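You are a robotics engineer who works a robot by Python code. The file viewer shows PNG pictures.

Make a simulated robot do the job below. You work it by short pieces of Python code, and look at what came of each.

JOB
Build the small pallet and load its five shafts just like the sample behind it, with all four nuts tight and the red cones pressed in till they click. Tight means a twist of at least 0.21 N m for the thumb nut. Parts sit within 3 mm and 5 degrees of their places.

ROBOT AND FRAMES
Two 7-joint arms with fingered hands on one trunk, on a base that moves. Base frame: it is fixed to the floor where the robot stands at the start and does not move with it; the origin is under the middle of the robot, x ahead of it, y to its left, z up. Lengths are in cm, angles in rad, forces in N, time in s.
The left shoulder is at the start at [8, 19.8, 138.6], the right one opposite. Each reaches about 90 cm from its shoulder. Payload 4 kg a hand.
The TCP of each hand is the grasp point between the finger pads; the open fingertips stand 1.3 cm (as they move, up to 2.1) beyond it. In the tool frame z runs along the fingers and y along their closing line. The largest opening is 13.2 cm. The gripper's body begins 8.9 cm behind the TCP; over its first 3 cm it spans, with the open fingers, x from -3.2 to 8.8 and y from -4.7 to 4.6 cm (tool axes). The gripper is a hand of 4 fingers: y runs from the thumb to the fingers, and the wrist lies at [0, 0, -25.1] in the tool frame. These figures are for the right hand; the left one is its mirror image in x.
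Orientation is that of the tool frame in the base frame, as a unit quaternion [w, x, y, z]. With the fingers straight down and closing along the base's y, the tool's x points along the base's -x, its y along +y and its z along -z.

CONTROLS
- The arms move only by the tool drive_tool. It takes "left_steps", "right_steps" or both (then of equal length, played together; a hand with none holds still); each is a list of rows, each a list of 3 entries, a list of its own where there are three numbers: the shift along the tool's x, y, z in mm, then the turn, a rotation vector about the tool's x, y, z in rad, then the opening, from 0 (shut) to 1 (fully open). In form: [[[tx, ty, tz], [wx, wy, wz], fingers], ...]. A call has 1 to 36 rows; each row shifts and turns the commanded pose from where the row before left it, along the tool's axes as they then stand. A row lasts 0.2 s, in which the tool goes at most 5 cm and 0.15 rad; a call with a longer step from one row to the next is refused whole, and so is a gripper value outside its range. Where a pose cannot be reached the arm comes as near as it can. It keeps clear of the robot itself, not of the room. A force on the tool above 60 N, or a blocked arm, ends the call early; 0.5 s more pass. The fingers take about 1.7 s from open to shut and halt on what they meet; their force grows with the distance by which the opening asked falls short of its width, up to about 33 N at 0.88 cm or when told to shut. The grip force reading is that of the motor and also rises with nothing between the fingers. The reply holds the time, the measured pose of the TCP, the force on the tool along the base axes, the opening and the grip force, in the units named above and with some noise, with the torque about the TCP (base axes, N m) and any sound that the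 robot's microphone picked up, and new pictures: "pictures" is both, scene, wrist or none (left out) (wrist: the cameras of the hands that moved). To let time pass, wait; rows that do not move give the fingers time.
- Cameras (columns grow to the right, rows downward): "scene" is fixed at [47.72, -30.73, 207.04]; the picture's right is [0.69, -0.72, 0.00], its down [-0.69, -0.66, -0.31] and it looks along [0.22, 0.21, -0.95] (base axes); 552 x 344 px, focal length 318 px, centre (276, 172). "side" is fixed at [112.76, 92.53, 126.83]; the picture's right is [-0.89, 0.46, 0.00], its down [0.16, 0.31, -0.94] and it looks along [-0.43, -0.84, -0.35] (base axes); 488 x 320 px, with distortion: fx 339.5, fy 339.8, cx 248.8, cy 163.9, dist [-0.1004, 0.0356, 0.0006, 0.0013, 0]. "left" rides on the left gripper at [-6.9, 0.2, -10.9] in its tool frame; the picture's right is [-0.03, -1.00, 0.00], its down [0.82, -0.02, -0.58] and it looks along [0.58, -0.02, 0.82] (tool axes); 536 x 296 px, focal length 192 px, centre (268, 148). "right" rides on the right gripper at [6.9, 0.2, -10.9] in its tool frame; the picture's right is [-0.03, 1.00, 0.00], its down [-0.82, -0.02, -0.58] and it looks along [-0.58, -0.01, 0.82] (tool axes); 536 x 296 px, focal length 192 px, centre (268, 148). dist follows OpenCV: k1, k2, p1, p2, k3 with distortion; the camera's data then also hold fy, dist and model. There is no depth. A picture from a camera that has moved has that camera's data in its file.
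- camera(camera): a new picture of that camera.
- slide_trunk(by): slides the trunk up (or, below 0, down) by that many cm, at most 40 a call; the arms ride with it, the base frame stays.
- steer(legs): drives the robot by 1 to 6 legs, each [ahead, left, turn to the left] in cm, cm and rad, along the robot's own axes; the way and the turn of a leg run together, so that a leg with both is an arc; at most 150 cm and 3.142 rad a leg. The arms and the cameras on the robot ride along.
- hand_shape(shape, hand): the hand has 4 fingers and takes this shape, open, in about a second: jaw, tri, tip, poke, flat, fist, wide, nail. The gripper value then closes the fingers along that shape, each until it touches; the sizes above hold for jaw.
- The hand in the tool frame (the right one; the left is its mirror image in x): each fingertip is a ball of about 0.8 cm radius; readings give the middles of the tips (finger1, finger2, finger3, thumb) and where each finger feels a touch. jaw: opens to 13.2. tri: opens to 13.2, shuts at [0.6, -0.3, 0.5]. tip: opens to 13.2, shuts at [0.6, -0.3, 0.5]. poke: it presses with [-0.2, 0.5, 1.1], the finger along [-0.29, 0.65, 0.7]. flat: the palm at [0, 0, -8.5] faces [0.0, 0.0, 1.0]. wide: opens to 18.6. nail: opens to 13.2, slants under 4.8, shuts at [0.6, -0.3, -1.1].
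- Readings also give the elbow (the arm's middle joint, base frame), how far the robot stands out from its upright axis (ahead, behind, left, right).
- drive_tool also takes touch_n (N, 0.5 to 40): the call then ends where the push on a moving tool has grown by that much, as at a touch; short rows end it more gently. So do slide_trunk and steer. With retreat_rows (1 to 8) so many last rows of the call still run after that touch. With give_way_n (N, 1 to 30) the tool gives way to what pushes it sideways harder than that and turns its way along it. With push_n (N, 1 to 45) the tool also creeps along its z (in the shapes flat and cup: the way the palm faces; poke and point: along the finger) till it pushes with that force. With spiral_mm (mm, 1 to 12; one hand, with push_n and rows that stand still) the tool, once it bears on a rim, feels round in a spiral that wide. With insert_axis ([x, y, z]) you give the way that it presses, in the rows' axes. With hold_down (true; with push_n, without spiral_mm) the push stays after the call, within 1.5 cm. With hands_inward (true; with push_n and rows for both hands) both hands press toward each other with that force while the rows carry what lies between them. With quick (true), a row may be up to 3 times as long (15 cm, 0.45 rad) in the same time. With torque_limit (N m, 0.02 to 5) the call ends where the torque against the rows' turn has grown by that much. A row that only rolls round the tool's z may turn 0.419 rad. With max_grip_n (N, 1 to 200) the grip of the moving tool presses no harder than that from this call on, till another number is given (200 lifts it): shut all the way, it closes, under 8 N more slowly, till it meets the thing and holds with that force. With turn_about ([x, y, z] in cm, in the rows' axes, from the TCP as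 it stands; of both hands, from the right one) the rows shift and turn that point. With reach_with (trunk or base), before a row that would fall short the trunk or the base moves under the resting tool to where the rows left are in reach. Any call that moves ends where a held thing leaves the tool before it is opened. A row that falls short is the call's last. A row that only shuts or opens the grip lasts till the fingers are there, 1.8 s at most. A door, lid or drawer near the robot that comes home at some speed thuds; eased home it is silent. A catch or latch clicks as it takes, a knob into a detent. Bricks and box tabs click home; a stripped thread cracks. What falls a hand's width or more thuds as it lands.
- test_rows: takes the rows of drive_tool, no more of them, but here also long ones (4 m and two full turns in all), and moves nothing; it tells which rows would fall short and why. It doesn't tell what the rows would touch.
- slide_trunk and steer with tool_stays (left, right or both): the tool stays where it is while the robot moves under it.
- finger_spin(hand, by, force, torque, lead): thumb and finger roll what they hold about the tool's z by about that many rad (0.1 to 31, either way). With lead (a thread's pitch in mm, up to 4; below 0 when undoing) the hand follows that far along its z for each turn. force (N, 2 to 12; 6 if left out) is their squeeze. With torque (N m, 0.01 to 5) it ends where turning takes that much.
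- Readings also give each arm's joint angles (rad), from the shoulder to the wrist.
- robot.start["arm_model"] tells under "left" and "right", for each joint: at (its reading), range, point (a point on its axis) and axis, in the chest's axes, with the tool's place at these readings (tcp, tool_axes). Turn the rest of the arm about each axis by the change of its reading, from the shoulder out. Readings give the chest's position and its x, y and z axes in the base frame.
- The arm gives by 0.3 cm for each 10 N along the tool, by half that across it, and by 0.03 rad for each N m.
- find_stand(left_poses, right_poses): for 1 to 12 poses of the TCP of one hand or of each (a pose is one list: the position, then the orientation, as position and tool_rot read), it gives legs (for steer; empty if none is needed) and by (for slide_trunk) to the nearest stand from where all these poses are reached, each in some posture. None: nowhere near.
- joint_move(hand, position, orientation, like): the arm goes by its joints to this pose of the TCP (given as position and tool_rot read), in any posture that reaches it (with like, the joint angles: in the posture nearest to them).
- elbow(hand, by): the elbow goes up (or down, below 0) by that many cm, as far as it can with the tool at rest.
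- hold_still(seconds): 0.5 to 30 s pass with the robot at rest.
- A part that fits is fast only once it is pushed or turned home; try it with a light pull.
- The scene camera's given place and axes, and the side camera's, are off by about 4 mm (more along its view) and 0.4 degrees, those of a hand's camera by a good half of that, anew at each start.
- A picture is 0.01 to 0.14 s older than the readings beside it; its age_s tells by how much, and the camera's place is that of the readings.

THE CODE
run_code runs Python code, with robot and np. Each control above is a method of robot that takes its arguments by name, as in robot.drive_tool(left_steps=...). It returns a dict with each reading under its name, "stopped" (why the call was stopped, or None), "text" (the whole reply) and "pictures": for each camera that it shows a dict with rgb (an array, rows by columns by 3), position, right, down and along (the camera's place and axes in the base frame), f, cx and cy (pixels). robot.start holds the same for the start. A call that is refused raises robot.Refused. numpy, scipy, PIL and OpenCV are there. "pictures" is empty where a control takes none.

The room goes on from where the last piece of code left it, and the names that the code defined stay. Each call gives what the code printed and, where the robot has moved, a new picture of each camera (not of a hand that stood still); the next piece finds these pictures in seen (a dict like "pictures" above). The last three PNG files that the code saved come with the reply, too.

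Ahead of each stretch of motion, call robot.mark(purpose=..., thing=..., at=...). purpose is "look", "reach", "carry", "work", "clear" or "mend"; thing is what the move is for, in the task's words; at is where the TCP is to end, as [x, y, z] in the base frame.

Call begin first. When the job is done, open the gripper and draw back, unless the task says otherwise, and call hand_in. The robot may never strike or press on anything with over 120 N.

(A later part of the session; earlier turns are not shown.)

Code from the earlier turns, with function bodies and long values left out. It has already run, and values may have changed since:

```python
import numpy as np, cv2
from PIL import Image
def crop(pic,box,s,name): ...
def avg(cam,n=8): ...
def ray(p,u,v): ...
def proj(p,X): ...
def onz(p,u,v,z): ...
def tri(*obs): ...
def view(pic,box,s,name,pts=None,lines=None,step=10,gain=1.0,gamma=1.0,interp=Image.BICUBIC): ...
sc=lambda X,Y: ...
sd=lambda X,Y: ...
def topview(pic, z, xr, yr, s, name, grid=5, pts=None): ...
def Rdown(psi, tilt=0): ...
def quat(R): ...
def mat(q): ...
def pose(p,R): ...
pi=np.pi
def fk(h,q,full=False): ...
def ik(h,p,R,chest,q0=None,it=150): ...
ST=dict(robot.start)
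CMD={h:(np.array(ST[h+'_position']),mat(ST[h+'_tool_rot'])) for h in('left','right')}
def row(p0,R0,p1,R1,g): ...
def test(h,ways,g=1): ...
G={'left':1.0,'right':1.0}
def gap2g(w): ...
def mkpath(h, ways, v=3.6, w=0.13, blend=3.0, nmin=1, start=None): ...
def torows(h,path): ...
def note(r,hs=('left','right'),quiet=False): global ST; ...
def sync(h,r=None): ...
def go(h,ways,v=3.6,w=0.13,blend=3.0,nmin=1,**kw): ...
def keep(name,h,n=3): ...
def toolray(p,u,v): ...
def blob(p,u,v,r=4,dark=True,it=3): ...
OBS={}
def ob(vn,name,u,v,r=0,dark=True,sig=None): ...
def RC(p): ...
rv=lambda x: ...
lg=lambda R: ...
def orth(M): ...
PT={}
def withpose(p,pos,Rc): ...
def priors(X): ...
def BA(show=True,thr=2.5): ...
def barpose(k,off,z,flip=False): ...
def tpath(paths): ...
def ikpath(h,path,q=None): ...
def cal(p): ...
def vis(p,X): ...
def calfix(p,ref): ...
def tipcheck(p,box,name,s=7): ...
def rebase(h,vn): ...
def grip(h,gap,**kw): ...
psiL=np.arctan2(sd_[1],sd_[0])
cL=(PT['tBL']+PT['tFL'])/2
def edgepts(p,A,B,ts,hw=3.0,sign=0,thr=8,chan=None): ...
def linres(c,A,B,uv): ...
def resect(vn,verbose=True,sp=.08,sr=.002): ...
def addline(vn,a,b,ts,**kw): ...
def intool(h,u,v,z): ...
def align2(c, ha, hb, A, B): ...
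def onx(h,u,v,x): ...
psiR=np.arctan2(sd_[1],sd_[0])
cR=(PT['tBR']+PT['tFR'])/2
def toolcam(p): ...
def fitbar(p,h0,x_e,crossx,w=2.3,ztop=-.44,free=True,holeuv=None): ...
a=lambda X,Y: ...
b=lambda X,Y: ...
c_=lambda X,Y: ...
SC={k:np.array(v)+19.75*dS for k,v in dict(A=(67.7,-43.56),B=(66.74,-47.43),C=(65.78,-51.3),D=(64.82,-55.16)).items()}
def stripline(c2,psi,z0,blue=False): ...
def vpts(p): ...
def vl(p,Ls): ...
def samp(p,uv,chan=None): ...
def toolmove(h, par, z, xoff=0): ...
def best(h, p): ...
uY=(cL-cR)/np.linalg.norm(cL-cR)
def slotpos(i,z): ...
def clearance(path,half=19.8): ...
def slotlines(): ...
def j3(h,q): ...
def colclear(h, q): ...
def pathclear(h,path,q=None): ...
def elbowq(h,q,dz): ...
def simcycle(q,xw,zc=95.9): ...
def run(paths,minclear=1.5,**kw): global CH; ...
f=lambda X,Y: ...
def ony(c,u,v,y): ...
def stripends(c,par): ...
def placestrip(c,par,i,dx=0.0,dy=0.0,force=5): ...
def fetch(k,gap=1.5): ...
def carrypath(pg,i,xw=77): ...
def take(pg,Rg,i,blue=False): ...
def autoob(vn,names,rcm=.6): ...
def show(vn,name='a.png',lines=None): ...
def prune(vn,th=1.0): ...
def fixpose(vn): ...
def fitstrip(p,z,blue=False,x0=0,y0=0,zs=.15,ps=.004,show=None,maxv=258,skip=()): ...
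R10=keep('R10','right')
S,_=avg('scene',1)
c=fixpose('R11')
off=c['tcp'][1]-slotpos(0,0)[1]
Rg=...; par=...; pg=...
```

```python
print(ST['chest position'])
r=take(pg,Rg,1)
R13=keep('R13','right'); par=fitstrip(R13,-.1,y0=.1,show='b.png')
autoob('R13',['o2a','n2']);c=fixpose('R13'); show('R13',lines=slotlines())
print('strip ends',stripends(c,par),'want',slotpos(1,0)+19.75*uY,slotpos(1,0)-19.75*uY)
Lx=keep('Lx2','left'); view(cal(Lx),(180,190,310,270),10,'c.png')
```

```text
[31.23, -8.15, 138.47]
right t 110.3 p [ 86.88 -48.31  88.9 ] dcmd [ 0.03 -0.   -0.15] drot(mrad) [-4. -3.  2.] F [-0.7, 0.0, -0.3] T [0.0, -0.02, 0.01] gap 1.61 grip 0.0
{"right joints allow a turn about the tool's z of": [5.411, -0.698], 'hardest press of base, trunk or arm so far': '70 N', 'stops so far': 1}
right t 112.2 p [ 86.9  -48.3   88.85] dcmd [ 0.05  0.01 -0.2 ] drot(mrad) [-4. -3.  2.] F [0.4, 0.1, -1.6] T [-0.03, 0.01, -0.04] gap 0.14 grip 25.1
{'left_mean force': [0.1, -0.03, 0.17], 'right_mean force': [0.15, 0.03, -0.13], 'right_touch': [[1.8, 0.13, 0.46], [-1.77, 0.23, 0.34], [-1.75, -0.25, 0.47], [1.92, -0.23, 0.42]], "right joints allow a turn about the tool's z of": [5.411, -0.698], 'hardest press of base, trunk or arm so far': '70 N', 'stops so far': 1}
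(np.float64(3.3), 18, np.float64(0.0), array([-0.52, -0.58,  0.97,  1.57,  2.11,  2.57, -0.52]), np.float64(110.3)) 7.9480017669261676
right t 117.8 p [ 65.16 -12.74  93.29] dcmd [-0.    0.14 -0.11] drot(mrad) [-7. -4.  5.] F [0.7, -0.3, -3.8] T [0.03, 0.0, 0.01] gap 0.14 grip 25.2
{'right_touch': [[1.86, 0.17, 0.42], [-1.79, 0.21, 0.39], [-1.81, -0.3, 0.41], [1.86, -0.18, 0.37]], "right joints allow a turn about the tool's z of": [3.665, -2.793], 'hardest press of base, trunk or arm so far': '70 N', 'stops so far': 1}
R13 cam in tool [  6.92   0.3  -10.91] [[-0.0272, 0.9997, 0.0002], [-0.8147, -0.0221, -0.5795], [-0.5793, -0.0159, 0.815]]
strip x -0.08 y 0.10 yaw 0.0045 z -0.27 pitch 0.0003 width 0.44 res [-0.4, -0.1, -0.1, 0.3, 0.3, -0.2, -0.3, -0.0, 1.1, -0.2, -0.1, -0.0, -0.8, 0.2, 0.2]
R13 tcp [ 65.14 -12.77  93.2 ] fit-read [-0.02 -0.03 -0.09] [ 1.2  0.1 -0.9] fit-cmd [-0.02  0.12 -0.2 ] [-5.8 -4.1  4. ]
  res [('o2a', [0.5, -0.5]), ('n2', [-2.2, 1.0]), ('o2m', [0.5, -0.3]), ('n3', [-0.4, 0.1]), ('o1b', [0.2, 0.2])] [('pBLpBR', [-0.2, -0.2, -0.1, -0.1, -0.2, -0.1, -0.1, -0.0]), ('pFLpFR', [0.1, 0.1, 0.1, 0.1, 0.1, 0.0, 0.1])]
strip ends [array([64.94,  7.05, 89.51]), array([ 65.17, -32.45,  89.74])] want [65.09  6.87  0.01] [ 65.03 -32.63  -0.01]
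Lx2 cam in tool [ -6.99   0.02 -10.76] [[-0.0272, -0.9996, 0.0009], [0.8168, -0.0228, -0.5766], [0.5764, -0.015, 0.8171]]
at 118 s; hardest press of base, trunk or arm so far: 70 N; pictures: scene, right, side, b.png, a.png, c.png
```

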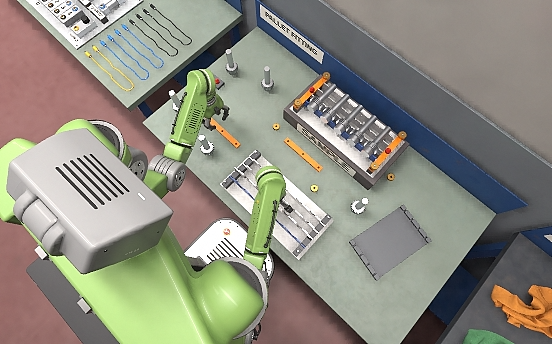

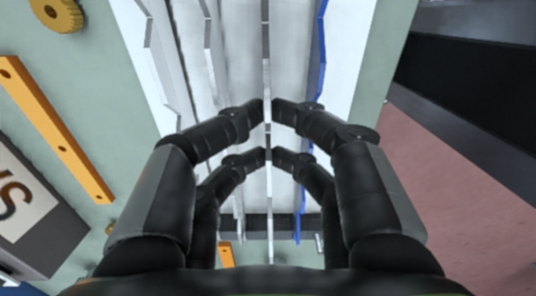

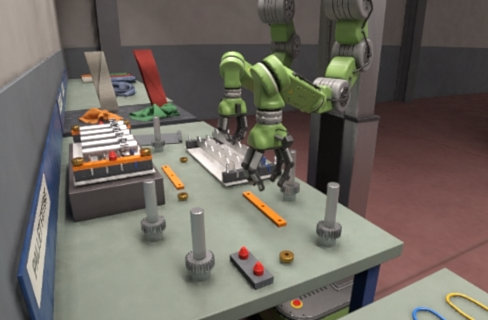

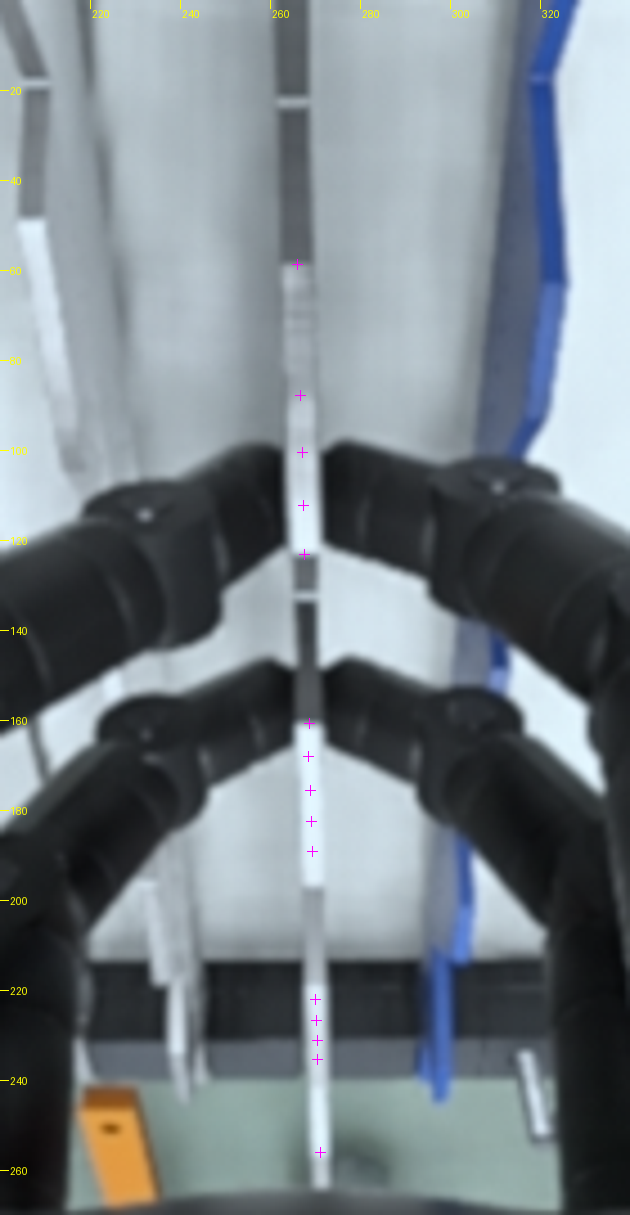

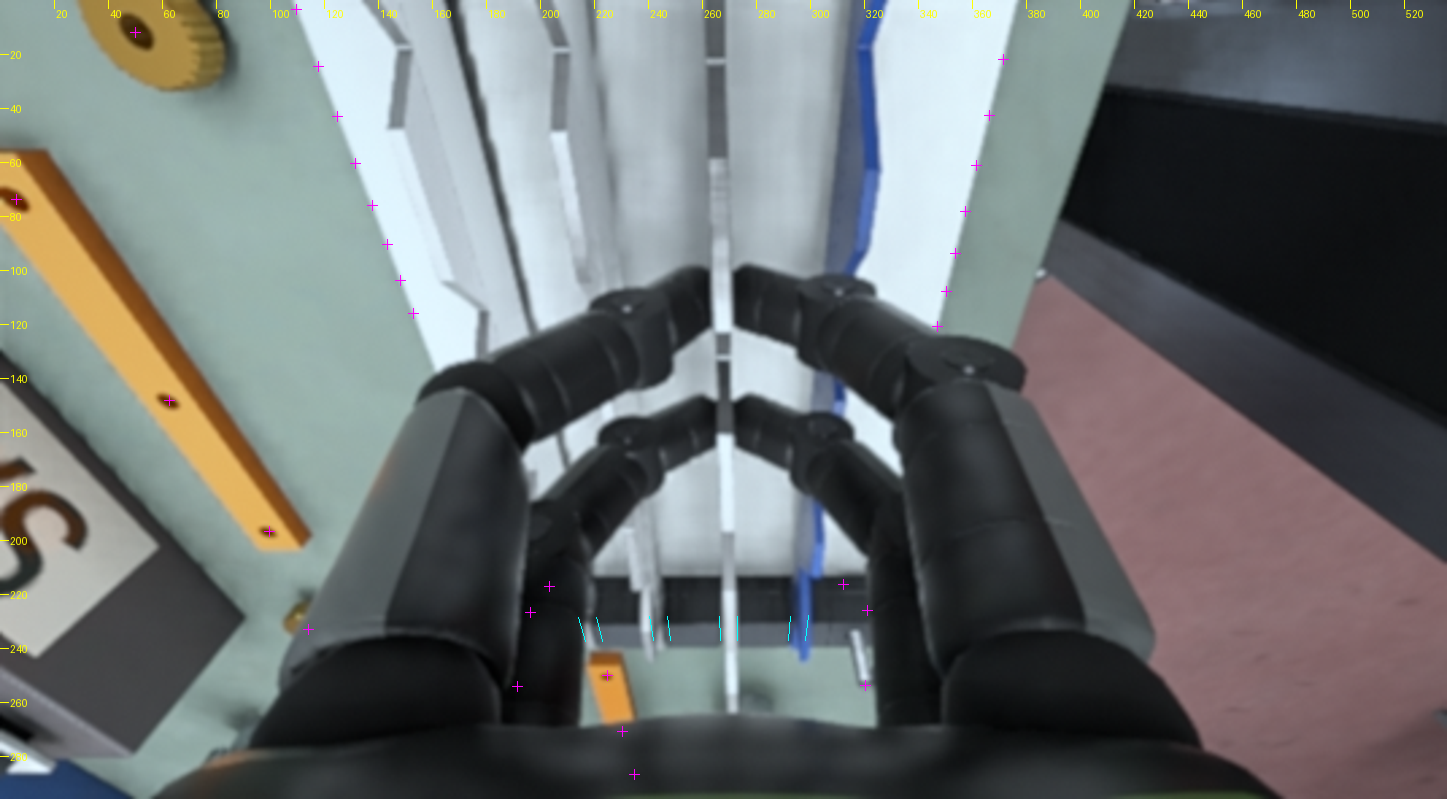

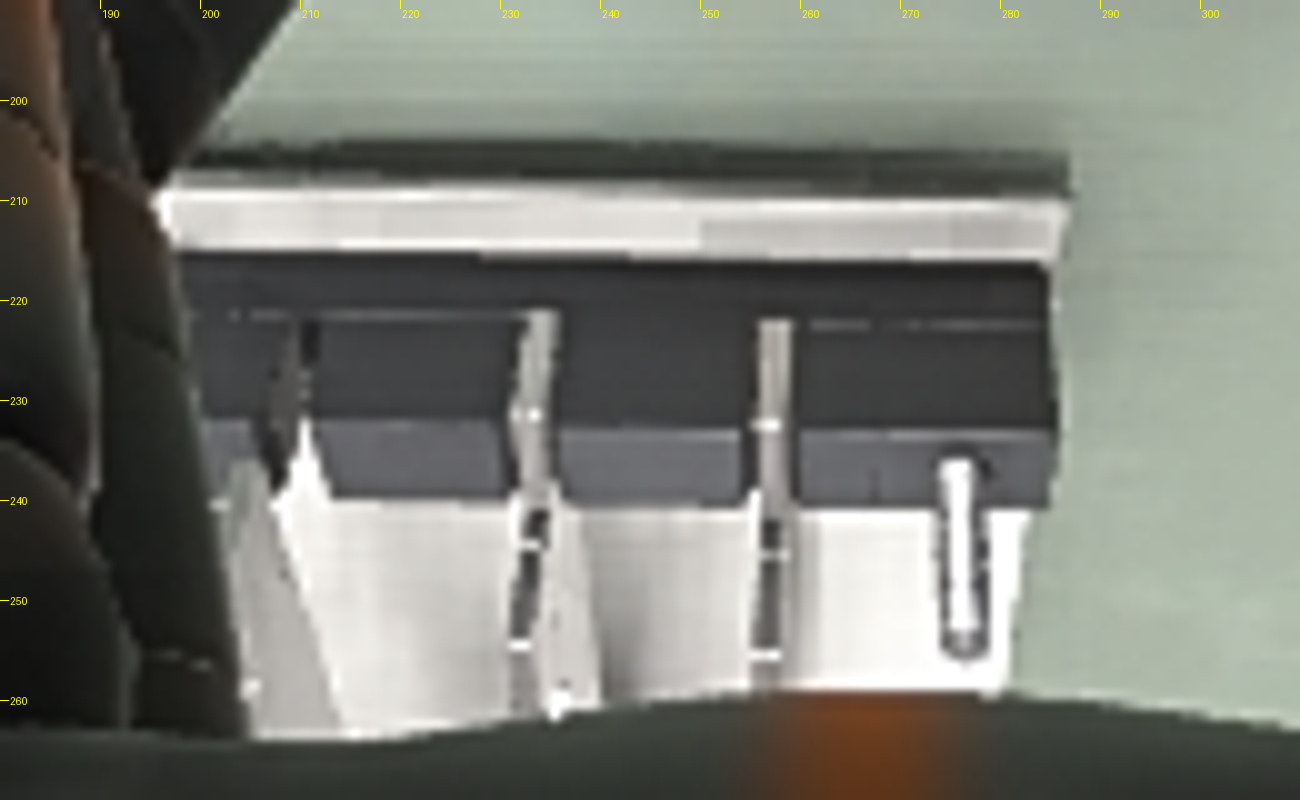

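```python
del OBS[('R13','n2')]; c=resect('R13',False)
r=placestrip(c,par,1,dx=.04,dy=-.04)
R14=keep('R14','right'); autoob('R14',['o2a']); c=fixpose('R14'); print(stripends(c,par))
Lx=keep('Lx2','left'); view(cal(Lx),(180,190,310,270),10,'c.png')
S,_=avg('scene',1); view(S,(210,140,345,270),9,'a.png')
```

```text
trim [ 0.05 -0.24] -0.00811225293499529 seat 90.72834139504411
right t 121.1 p [ 65.09 -13.04  90.65] dcmd [-0.11 -0.03  0.6 ] drot(mrad) [-1.  1. -0.] F [0.0, -0.4, -3.4] T [0.0, -0.01, 0.02] gap 0.14 grip 24.9
STOPPED stopped in row 14 (right hand): the force on the tool changed by as much as was asked; the commanded pose now lies on the row's line, as far along as the tool got
{'right_touch': [[1.79, 0.2, 0.38], [-1.83, 0.24, 0.41], [-1.82, -0.21, 0.54], [1.89, -0.23, 0.4]], "right joints allow a turn about the tool's z of": [3.665, -2.793], 'hardest press of base, trunk or arm so far': '70 N', 'stops so far': 1, 'stopped in row 14 (right hand)': "the force on the tool changed by as much as was asked; the commanded pose now lies on the row's line, as far along as the tool got"}
R14 cam in tool [  6.87   0.07 -10.92] [[-0.0257, 0.9996, -0.0014], [-0.8173, -0.0218, -0.5759], [-0.5757, -0.0137, 0.8175]]
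R14 tcp [ 65.19 -13.01  90.67] fit-read [0.1  0.03 0.02] [-3.4  1.4  0.5] fit-cmd [-0.   -0.01  0.02] [-4.8  2.8  0.3]
  res [('o2a', [0.1, -0.2]), ('o2m', [0.2, -0.2]), ('n3', [-0.4, 0.3])] [('pBLpBR', [0.0, -0.1, 0.0, -0.1, -0.1, -0.1, -0.0, -0.1]), ('pFLpFR', [0.0, -0.0, 0.1, -0.1, -0.0, -0.0])]
[array([65.11,  6.8 , 86.99]), array([ 65.06, -32.7 ,  87.18])]
Lx2 cam in tool [ -7.     0.01 -10.76] [[-0.0272, -0.9996, 0.0011], [0.8167, -0.0228, -0.5768], [0.5766, -0.0149, 0.817]]
at 121 s; hardest press of base, trunk or arm so far: 70 N; pictures: scene, right, side, c.png, a.png
```

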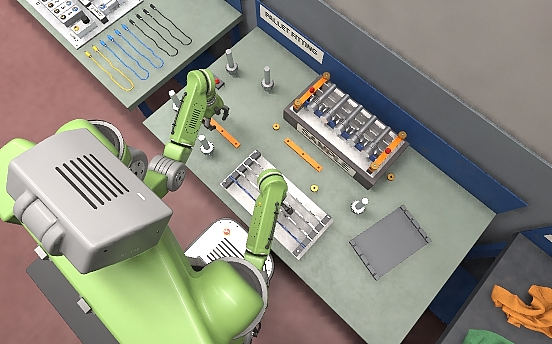

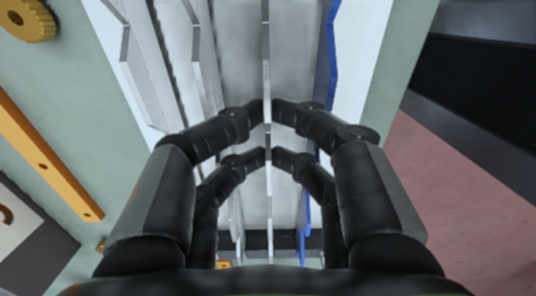

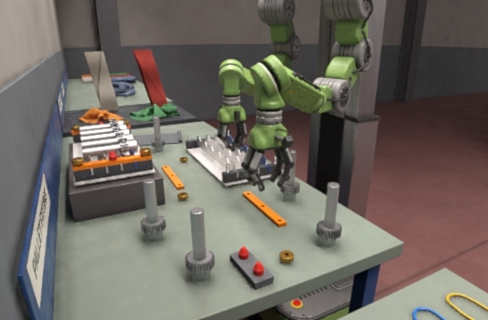

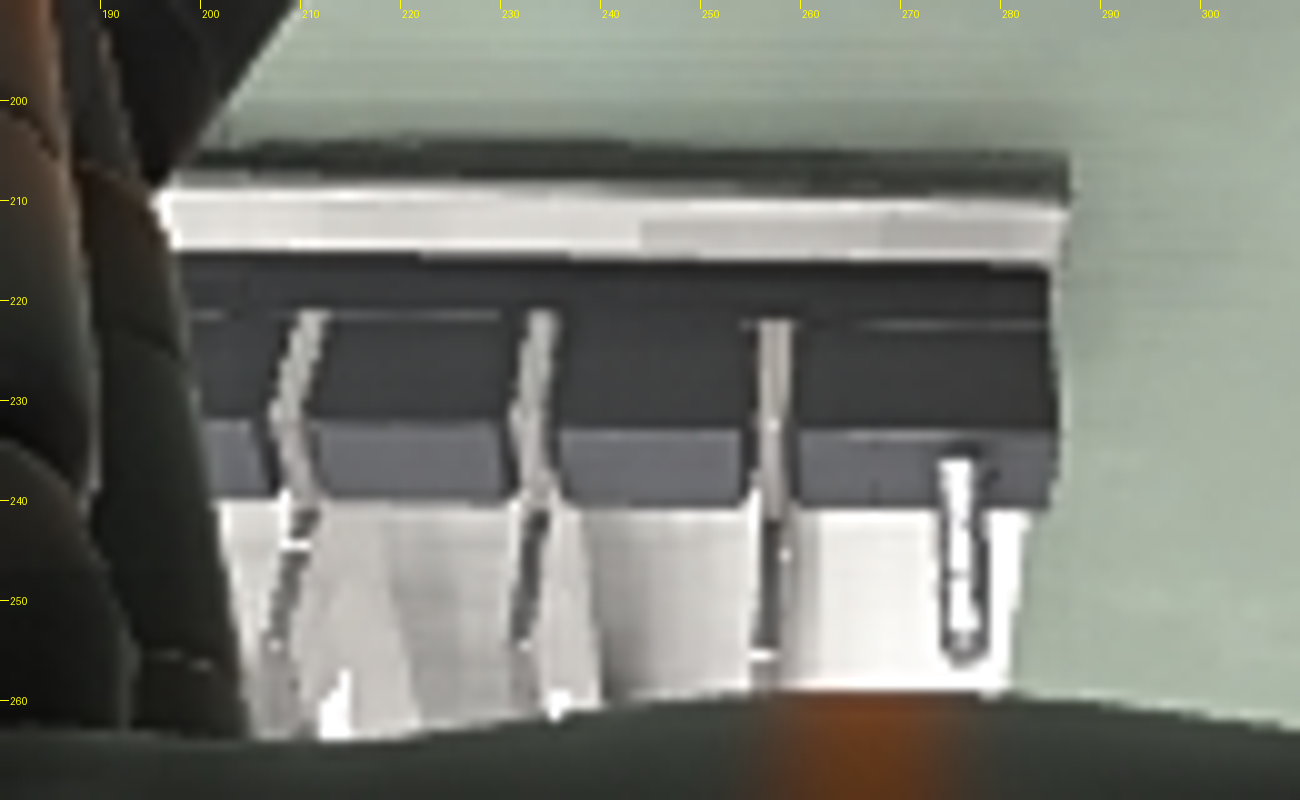

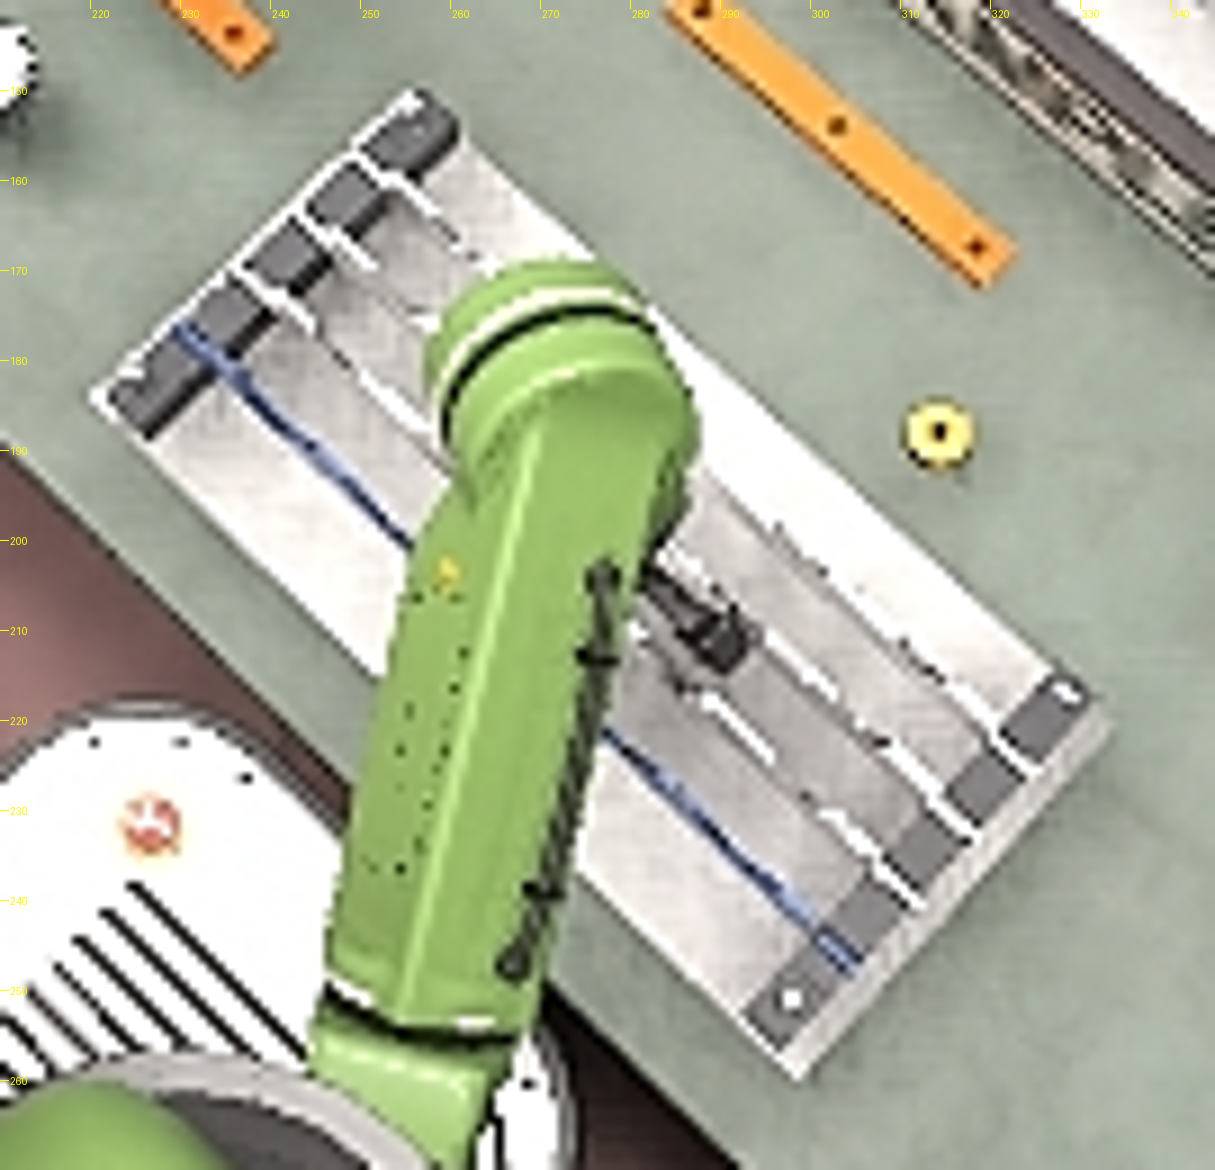

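```python
robot.mark(purpose='clear',thing='steel strip',at=(CMD['right'][0]+[0,0,3.6]).tolist())
grip('right',0.9,quiet=True)
Lx=keep('Lx3','left'); autoob('Lx3',['o1a','o1m','o1b']); resect('Lx3'); rebase('left','Lx3')
po1,pso1=barpose('o1',1.8,87.0); po2,pso2=barpose('o2',-1.8,92.5); print(po1,pso1,po2,pso2)
p=CMD['right'][0]
robot.mark(purpose='reach',thing='orange bars',at=[float(po1[0]),float(po1[1]),86.3])
pr=mkpath('right',[((p[0],p[1],94.8),None),((80,-10.5,94.8),None,gap2g(3.4)),(po2+[0,0,1.5],Rdown(pso2)),(po2,None)])
pl=mkpath('left',[(po1+[0,0,3],Rdown(pso1),gap2g(3.4)),(po1,None)],v=1.5,blend=2)
r=run({'left':pl,'right':pr})
L12=keep('L12','left');R15=keep('R15','right')
autoob('L12',['o1a','o1m','o1b']);resect('L12');autoob('R15',['o2a','o2m','o2b']);resect('R15')
show('L12');show('R15','b.png')
```

```text
Lx3 cam in tool [ -7.     0.01 -10.76] [[-0.0272, -0.9996, 0.0007], [0.8167, -0.0227, -0.5767], [0.5765, -0.0153, 0.817]]
Lx3 tcp [73.47 26.12 93.73] fit-read [ 0.08  0.05 -0.04] [-0.7  1.   1.6] fit-cmd [ 0.02  0.14 -0.09] [-0.7  1.   1.6]
  res [('o1a', [-0.0, -0.0]), ('o1m', [-0.0, 0.0]), ('o1b', [0.1, 0.0])] []
[73.46 25.88 87.  ] 1.5693997726633828 [88.95 -9.02 92.5 ] 1.570824876871254
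left t 125.8 p [73.5  25.77 87.02] dcmd [ 0.04 -0.11  0.02] drot(mrad) [-0. -3. -1.] F [0.2, 0.3, -0.5] T [0.01, 0.0, 0.01] gap 3.27 grip 0.0
right t 125.8 p [88.83 -9.   92.33] dcmd [-0.12  0.02 -0.17] drot(mrad) [0. 0. 3.] F [0.6, 0.7, -0.1] T [-0.02, 0.0, -0.01] gap 3.5 grip 0.1
{"left joints allow a turn about the tool's z of": [1.92, -4.189], "right joints allow a turn about the tool's z of": [3.491, -2.618], 'hardest press of base, trunk or arm so far': '70 N', 'stops so far': 1}
L12 cam in tool [ -6.98   0.11 -10.8 ] [[-0.0255, -0.9996, -0.001], [0.817, -0.0203, -0.5762], [0.5761, -0.0155, 0.8173]]
R15 cam in tool [  6.97   0.33 -10.99] [[-0.0274, 0.9996, -0.0035], [-0.8161, -0.0245, -0.5774], [-0.5773, -0.013, 0.8164]]
L12 tcp [73.53 25.74 86.97] fit-read [ 0.03 -0.03 -0.05] [-0.5  0.1  1.1] fit-cmd [ 0.06 -0.15 -0.03] [-0.5 -2.7 -0.4]
  res [('o1a', [-0.1, 0.1]), ('o1m', [-0.0, -0.1]), ('o1b', [0.1, 0.0])] []
R15 tcp [88.82 -9.02 92.25] fit-read [-0.01 -0.02 -0.08] [-1.   1.4 -1. ] fit-cmd [-0.13  0.01 -0.25] [-1.   1.4  1.8]
  res [('o2a', [0.2, -0.3]), ('o2m', [-0.0, -0.1]), ('o2b', [-0.2, 0.2])] []
at 126 s; hardest press of base, trunk or arm so far: 70 N; pictures: scene, right, left, side, a.png, b.png
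```

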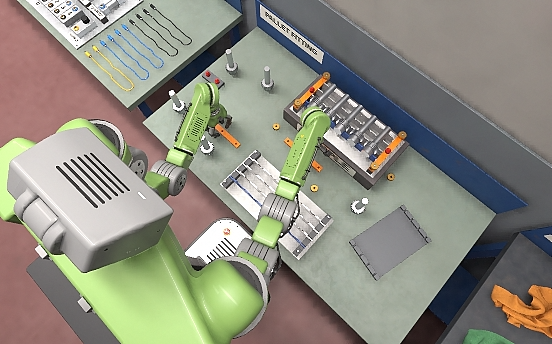

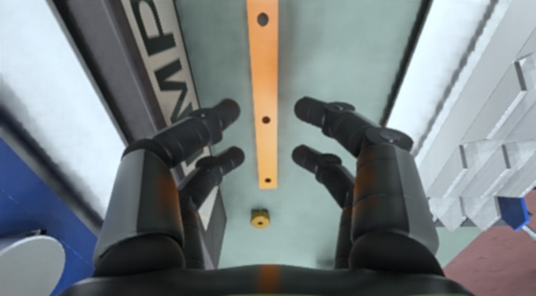

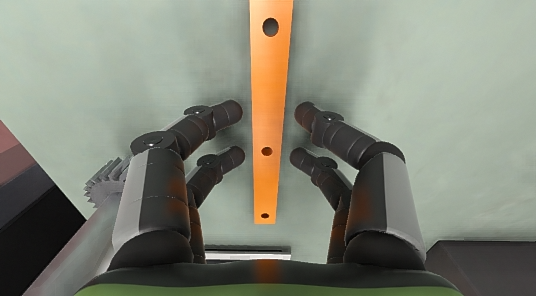

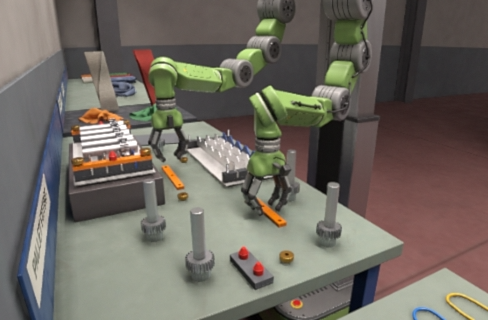

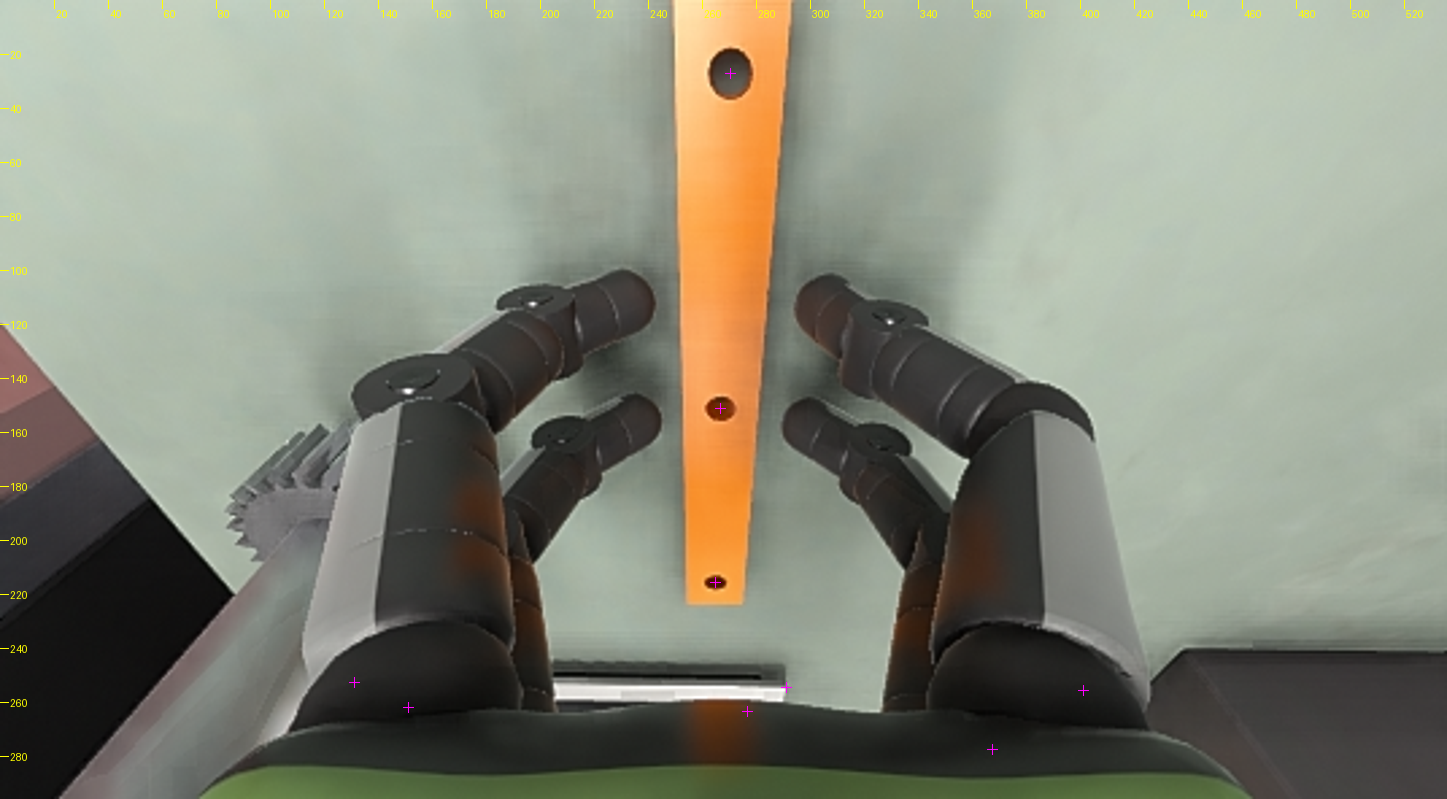

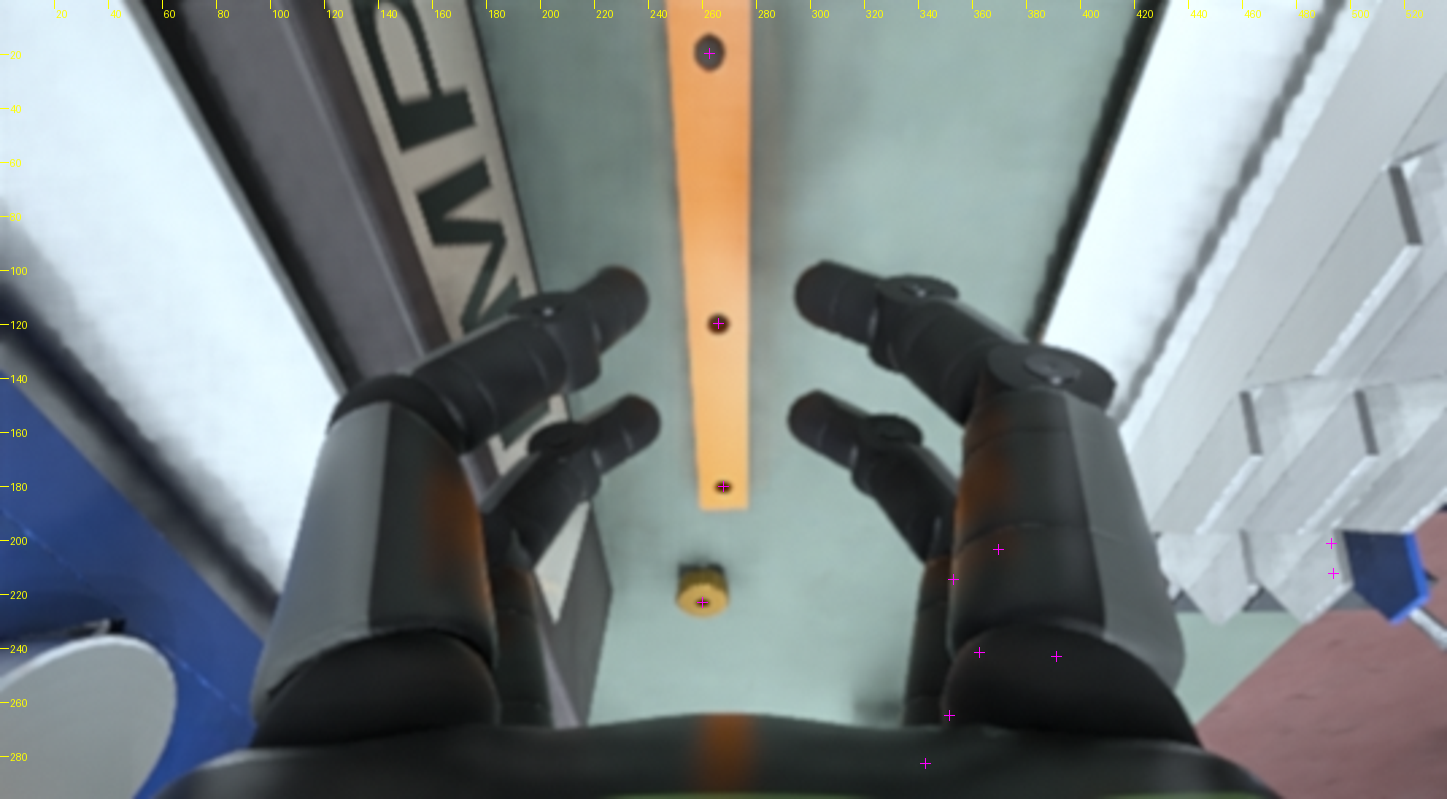

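```python
def touchdown(h,xy,R,zs,force=3):
    r=run({h:[(np.r_[xy[:2],z],R,G[h]) for z in zs]},touch_n=force,pics=None)
    if r['stopped']: CMD[h]=(np.r_[xy[:2],r[h+'_position'][2]],R)
    return r
rebase('left','L12'); rebase('right','R15')
robot.mark(purpose='reach',thing='left orange bar',at=[float(po1[0]),float(po1[1]),86.3])
r=touchdown('left',po1,Rdown(pso1),np.arange(86.85,85.9,-.12))
print(r['left_fingertips'])
r=grip('left',0,max_grip_n=20); print(r['left_fingertips'])
robot.mark(purpose='reach',thing='right orange bar',at=[float(po2[0]),float(po2[1]),86.3])
r=go('right',[(np.r_[po2[:2],89.5],Rdown(pso2)),(np.r_[po2[:2],87.0],None)],v=2.2,blend=1.5,pics=None)
r=touchdown('right',po2,Rdown(pso2),np.arange(86.85,85.9,-.12))
r=grip('right',0,max_grip_n=20); print(r['right_fingertips'])
L13=keep('L13','left');R16=keep('R16','right')
view(L13,(190,0,350,240),5,'a.png');view(R16,(190,0,350,240),5,'b.png')
```

```text
left t 127.7 p [73.45 25.95 86.48] dcmd [-0.01  0.07  0.47] drot(mrad) [-0. -3. -1.] F [-0.8, 0.0, 0.5] T [0.0, -0.02, 0.02] gap 3.27 grip 0.1
STOPPED stopped in row 7 (left hand): the force on the tool changed by as much as was asked; the commanded pose now lies on the row's line, as far along as the tool got
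{'left_touch': [None, [1.92, 2.47, 1.49], None, None], "left joints allow a turn about the tool's z of": [1.92, -4.189], 'hardest press of base, trunk or arm so far': '70 N', 'stops so far': 1, 'stopped in row 7 (left hand)': "the force on the tool changed by as much as was asked; the commanded pose now lies on the row's line, as far along as the tool got"}
[[-1.8, 2.45, 0.41], [1.83, 2.51, 0.49], [1.75, -2.49, 0.54], [-1.83, -2.46, 0.69]]
left t 128.8 p [73.43 25.95 86.46] dcmd [-0.03  0.07 -0.02] drot(mrad) [-1. -1. -1.] F [-0.3, -0.2, 0.4] T [-0.04, 0.0, -0.01] gap 1.52 grip 20.0
{'left_mean force': [-0.08, -0.07, 0.68], 'left_touch': [[-1.8, 1.16, 0.48], [1.83, 1.24, 0.62], [1.77, -1.09, 0.45], [-1.88, -0.94, 0.55]], 'right_mean force': [-0.32, -0.02, 0.09], "left joints allow a turn about the tool's z of": [1.92, -4.189], 'hardest press of base, trunk or arm so far': '70 N', 'stops so far': 1}
[[-1.8, 1.75, 0.49], [1.88, 1.75, 0.48], [1.84, -1.59, 0.46], [-1.79, -1.49, 0.51]]
right t 130.1 p [88.99 -9.01 86.98] dcmd [ 0.04  0.01 -0.02] drot(mrad) [-1.  1.  3.] F [-0.1, -0.1, -0.7] T [0.0, 0.02, -0.04] gap 3.5 grip 0.0
{'left_touch': [[-1.81, 1.17, 0.47], [1.79, 1.2, 0.44], [1.89, -0.99, 0.53], [-1.79, -1.01, 0.48]], "right joints allow a turn about the tool's z of": [3.316, -2.793], 'hardest press of base, trunk or arm so far': '70 N', 'stops so far': 1}
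right t 132.1 p [88.98 -9.08 86.49] dcmd [ 0.03 -0.06  0.48] drot(mrad) [0. 0. 3.] F [-0.4, -0.6, 0.3] T [0.0, 0.0, -0.01] gap 3.44 grip 0.2
STOPPED stopped in row 7 (right hand): the force on the tool changed by as much as was asked; the commanded pose now lies on the row's line, as far along as the tool got
{'left_touch': [[-1.91, 1.19, 0.47], [1.82, 1.2, 0.51], [1.94, -0.99, 0.47], [-1.71, -1.01, 0.57]], "right joints allow a turn about the tool's z of": [3.316, -2.793], 'hardest press of base, trunk or arm so far': '70 N', 'stops so far': 1, 'stopped in row 7 (right hand)': "the force on the tool changed by as much as was asked; the commanded pose now lies on the row's line, as far along as the tool got"}
right t 134.0 p [88.86 -9.08 86.54] dcmd [-0.09 -0.06  0.05] drot(mrad) [-1.  1.  3.] F [-0.4, -0.2, -0.5] T [-0.01, -0.01, -0.03] gap 1.9 grip 20.0
{'left_mean force': [0.05, -0.09, 0.02], 'left_touch': [[-1.83, 1.25, 0.55], [1.76, 1.07, 0.51], [1.85, -1.12, 0.46], [-1.82, -1.02, 0.56]], 'right_mean force': [0.01, -0.09, 0.07], 'right_touch': [[1.92, 1.09, 0.54], [-1.85, 1.14, 0.42], [-1.82, -1.03, 0.4], [1.79, -1.09, 0.4]], "right joints allow a turn about the tool's z of": [3.316, -2.793], 'hardest press of base, trunk or arm so far': '70 N', 'stops so far': 1}
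[[1.77, 1.54, 0.51], [-1.74, 1.58, 0.36], [-1.73, -1.61, 0.46], [1.83, -1.6, 0.41]]
L13 cam in tool [ -6.99   0.04 -10.79] [[-0.0241, -0.9997, -0.0008], [0.8179, -0.0193, -0.5753], [0.5751, -0.0146, 0.818]]
R16 cam in tool [  6.84   0.19 -10.76] [[-0.0252, 0.9996, -0.0004], [-0.8166, -0.0209, -0.5768], [-0.5766, -0.0142, 0.8169]]
at 134 s; hardest press of base, trunk or arm so far: 70 N; pictures: scene, right, left, side, a.png, b.png
```

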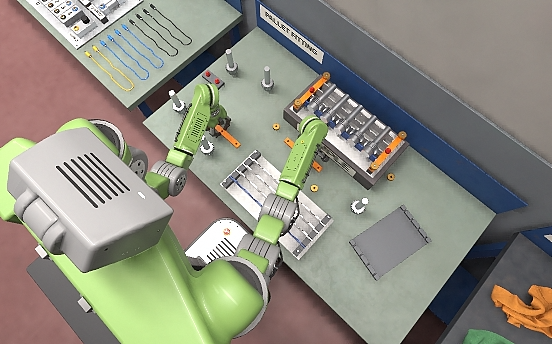

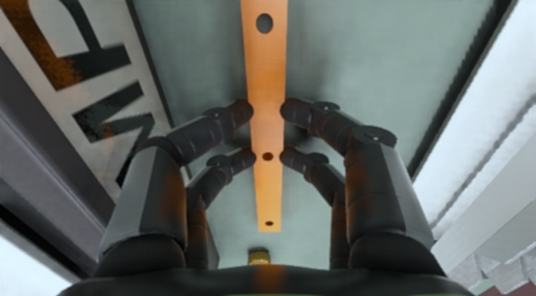

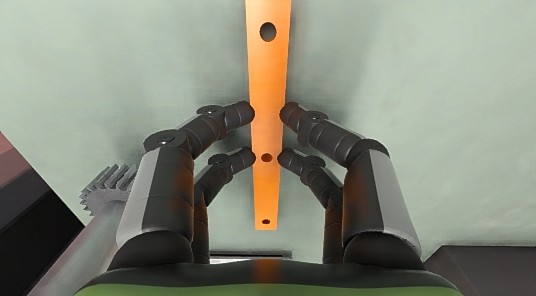

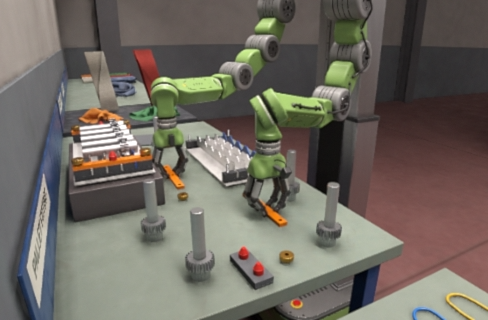

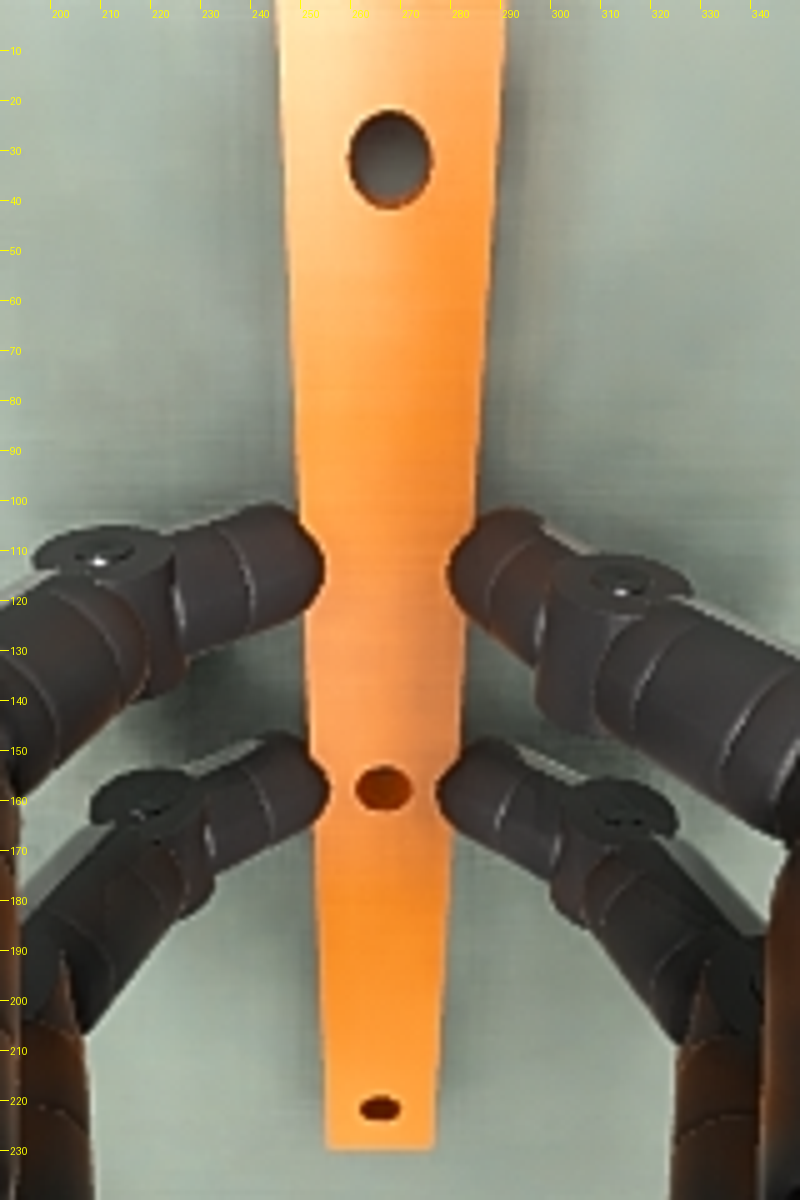

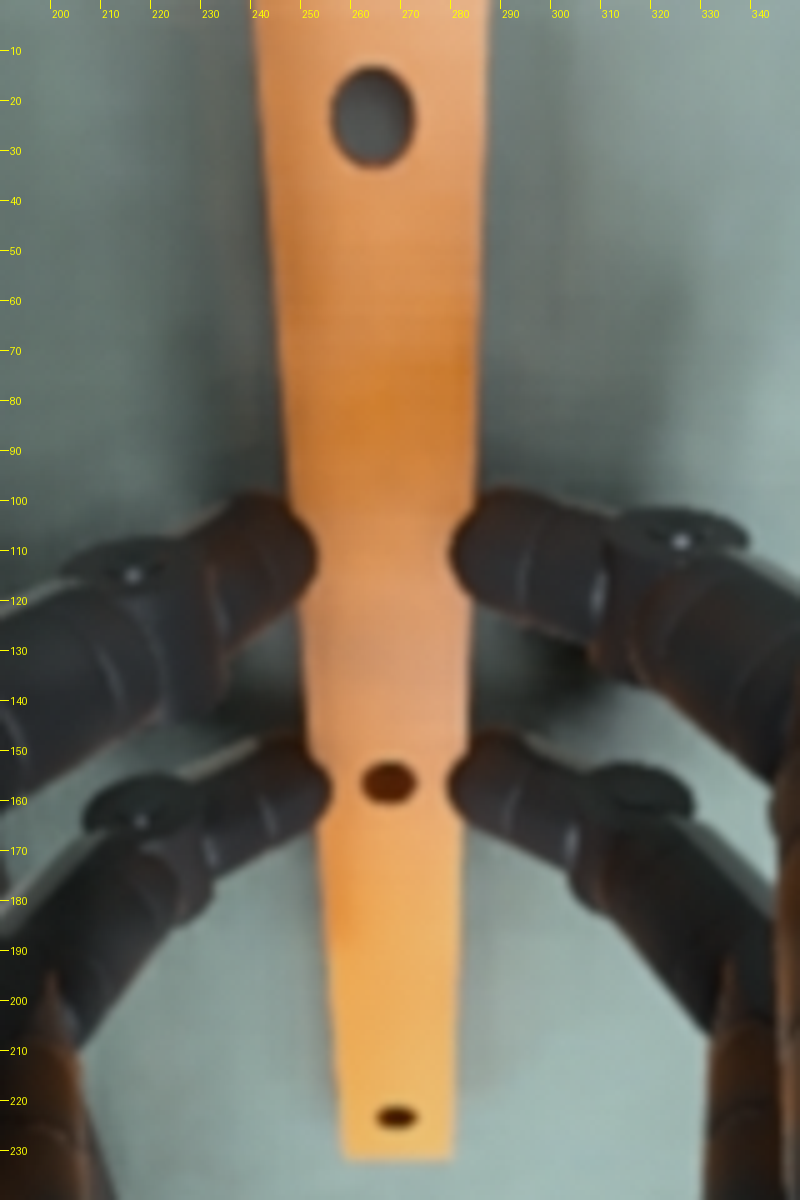

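```python
tl=np.r_[cL[:2]+1.8*np.array([np.cos(psiL),np.sin(psiL)]),93.7]; tr=np.r_[cR[:2]+1.8*np.array([np.cos(psiR),np.sin(psiR)]),93.7]
robot.mark(purpose='carry',thing='orange bars',at=[float(tl[0]),float(tl[1]),90.4])
def slowlift(h,dz=(.15,.4,.8,1.4)):
    p,R=CMD[h]; return [(p+[0,0,d],R,G[h]) for d in dz]
a=slowlift('left');b=slowlift('right')
pl=a+mkpath('left',[((po1[0],po1[1],94.6),None),((74.5,13,94.6),Rdown(.95)),(tl+[0,0,.7],Rdown(psiL)),(tl,None)],v=3,w=.11,blend=2,start=a[-1][:2])
pr=b+mkpath('right',[((po2[0],po2[1],94.6),None),((78,-18,94.6),Rdown(2.2)),(tr+[0,0,.7],Rdown(psiR+pi)),(tr,None)],v=3,w=.11,blend=2,start=b[-1][:2])
def barclear(path,sgn,name):
    return min(np.hypot(*((p+R[:,0]*s*sgn)-PT[name])[:2]) for p,R,g in path for s in np.linspace(-8,11.6,20))
print(barclear(pl,1,'s2'),barclear(pr,-1,'s5'))
r=run({'left':pl,'right':pr})
L14=keep('L14','left');R17=keep('R17','right')
show('L14');show('R17','b.png')
im=np.hstack([cv2.resize(p['rgb'][0:60,238:298],None,fx=12,fy=12,interpolation=cv2.INTER_CUBIC) for p in(L14,R17)]);Image.fromarray(im).save('c.png')
```

```text
9.789844405006853 10.259028704449273
right (np.float64(-0.4), 21, np.float64(0.0001), array([ 0.13, -0.8 ,  1.32,  1.33,  2.27,  2.34, -2.56]), np.float64(112.5))
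Traceback (most recent call last):
  File "code64", line 12, in <module>
    r=run({'left':pl,'right':pr})
  File "code47", line 12, in run
    if o[0]<minclear: print(h,o); raise Exception('too near the column')
                                  ^^^^^^^^^^^^^^^^^^^^^^^^^^^^^^^^^^^^^^
Exception: too near the column
at 134 s; hardest press of base, trunk or arm so far: 70 N; pictures: none, as the robot has not moved
```

```python
pl=a+mkpath('left',[((po1[0],po1[1],94.6),None)],v=3,blend=2,start=a[-1][:2])
pr=b+mkpath('right',[((po2[0],po2[1],94.6),None)],v=3,blend=2,start=b[-1][:2])
r=run({'left':pl,'right':pr},pics=None)
assert not r['stopped'] and len(r['left_touch'])==4 and len(r['right_touch'])==4
r=robot.steer(legs=[[0,-5.4,0]]); note(r); sync('left');sync('right'); CH=np.array(r['chest position']); print(CH,r['robot x, y, heading'])
pl=mkpath('left',[((74.5,13,94.6),Rdown(.95)),(tl+[0,0,.7],Rdown(psiL)),(tl,None)],v=3,w=.11,blend=2)
pr=mkpath('right',[((78,-21,94.6),Rdown(2.2)),(tr+[0,0,.7],Rdown(psiR+pi)),(tr,None)],v=3,w=.11,blend=2)
print(barclear(pl,1,'s2'),barclear(pr,-1,'s5'),pathclear('left',pl),pathclear('right',pr),tpath({'left':pl,'right':pr}))
```

```text
left t 136.8 p [73.33 25.79 94.53] dcmd [-0.13 -0.09 -0.07] drot(mrad) [-0. -3. -1.] F [1.0, -0.6, -0.7] T [0.0, 0.02, -0.02] gap 1.63 grip 19.8
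right t 136.8 p [88.94 -9.01 94.58] dcmd [-0.01  0.01 -0.02] drot(mrad) [-1.  1.  3.] F [0.2, 0.0, -1.5] T [-0.03, 0.02, -0.01] gap 1.9 grip 19.7
{'left_touch': [[-1.77, 1.1, 0.53], [1.8, 1.18, 0.51], [1.77, -1.11, 0.49], [-1.83, -1.03, 0.48]], 'right_touch': [[1.82, 1.07, 0.46], [-1.76, 1.1, 0.38], [-1.75, -1.08, 0.34], [1.92, -1.16, 0.43]], "left joints allow a turn about the tool's z of": [1.92, -4.538], "right joints allow a turn about the tool's z of": [3.491, -2.618], 'hardest press of base, trunk or arm so far': '70 N', 'stops so far': 1}
left t 138.4 p [73.32 19.72 94.8 ] dcmd [-0.14 -6.16  0.2 ] drot(mrad) [ 6. -3. -1.] F [0.3, -0.8, -2.0] T [0.06, -0.02, 0.03] gap 1.63 grip 20.0
right t 138.4 p [ 88.95 -15.1   94.56] dcmd [-0.   -6.08 -0.04] drot(mrad) [ 3.  3. -0.] F [0.5, 0.3, -1.1] T [0.01, -0.03, -0.03] gap 1.9 grip 19.5
{'left_touch': [[-1.78, 1.18, 0.48], [1.84, 1.02, 0.54], [1.93, -1.09, 0.49], [-1.8, -1.05, 0.51]], 'right_touch': [[1.78, 1.13, 0.57], [-1.85, 1.13, 0.41], [-1.79, -1.11, 0.4], [1.86, -1.12, 0.34]], 'hardest press of base, trunk or arm so far': '70 N', 'stops so far': 1}
[ 31.34 -14.02 138.52] [30.91, -13.81, 0.001]
9.905472279844709 9.19820417100797 (np.float64(0.5), 11, np.float64(0.0002), array([-0.  , -0.78,  1.27,  1.38,  2.25,  2.37, -2.46]), np.float64(112.0)) (np.float64(3.1), 15, np.float64(0.0), array([-0.08, -0.79,  1.29,  1.36,  2.26,  2.36, -2.37]), np.float64(112.6)) every row is in reach
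at 138 s; hardest press of base, trunk or arm so far: 70 N; pictures: scene, right, left, side
```

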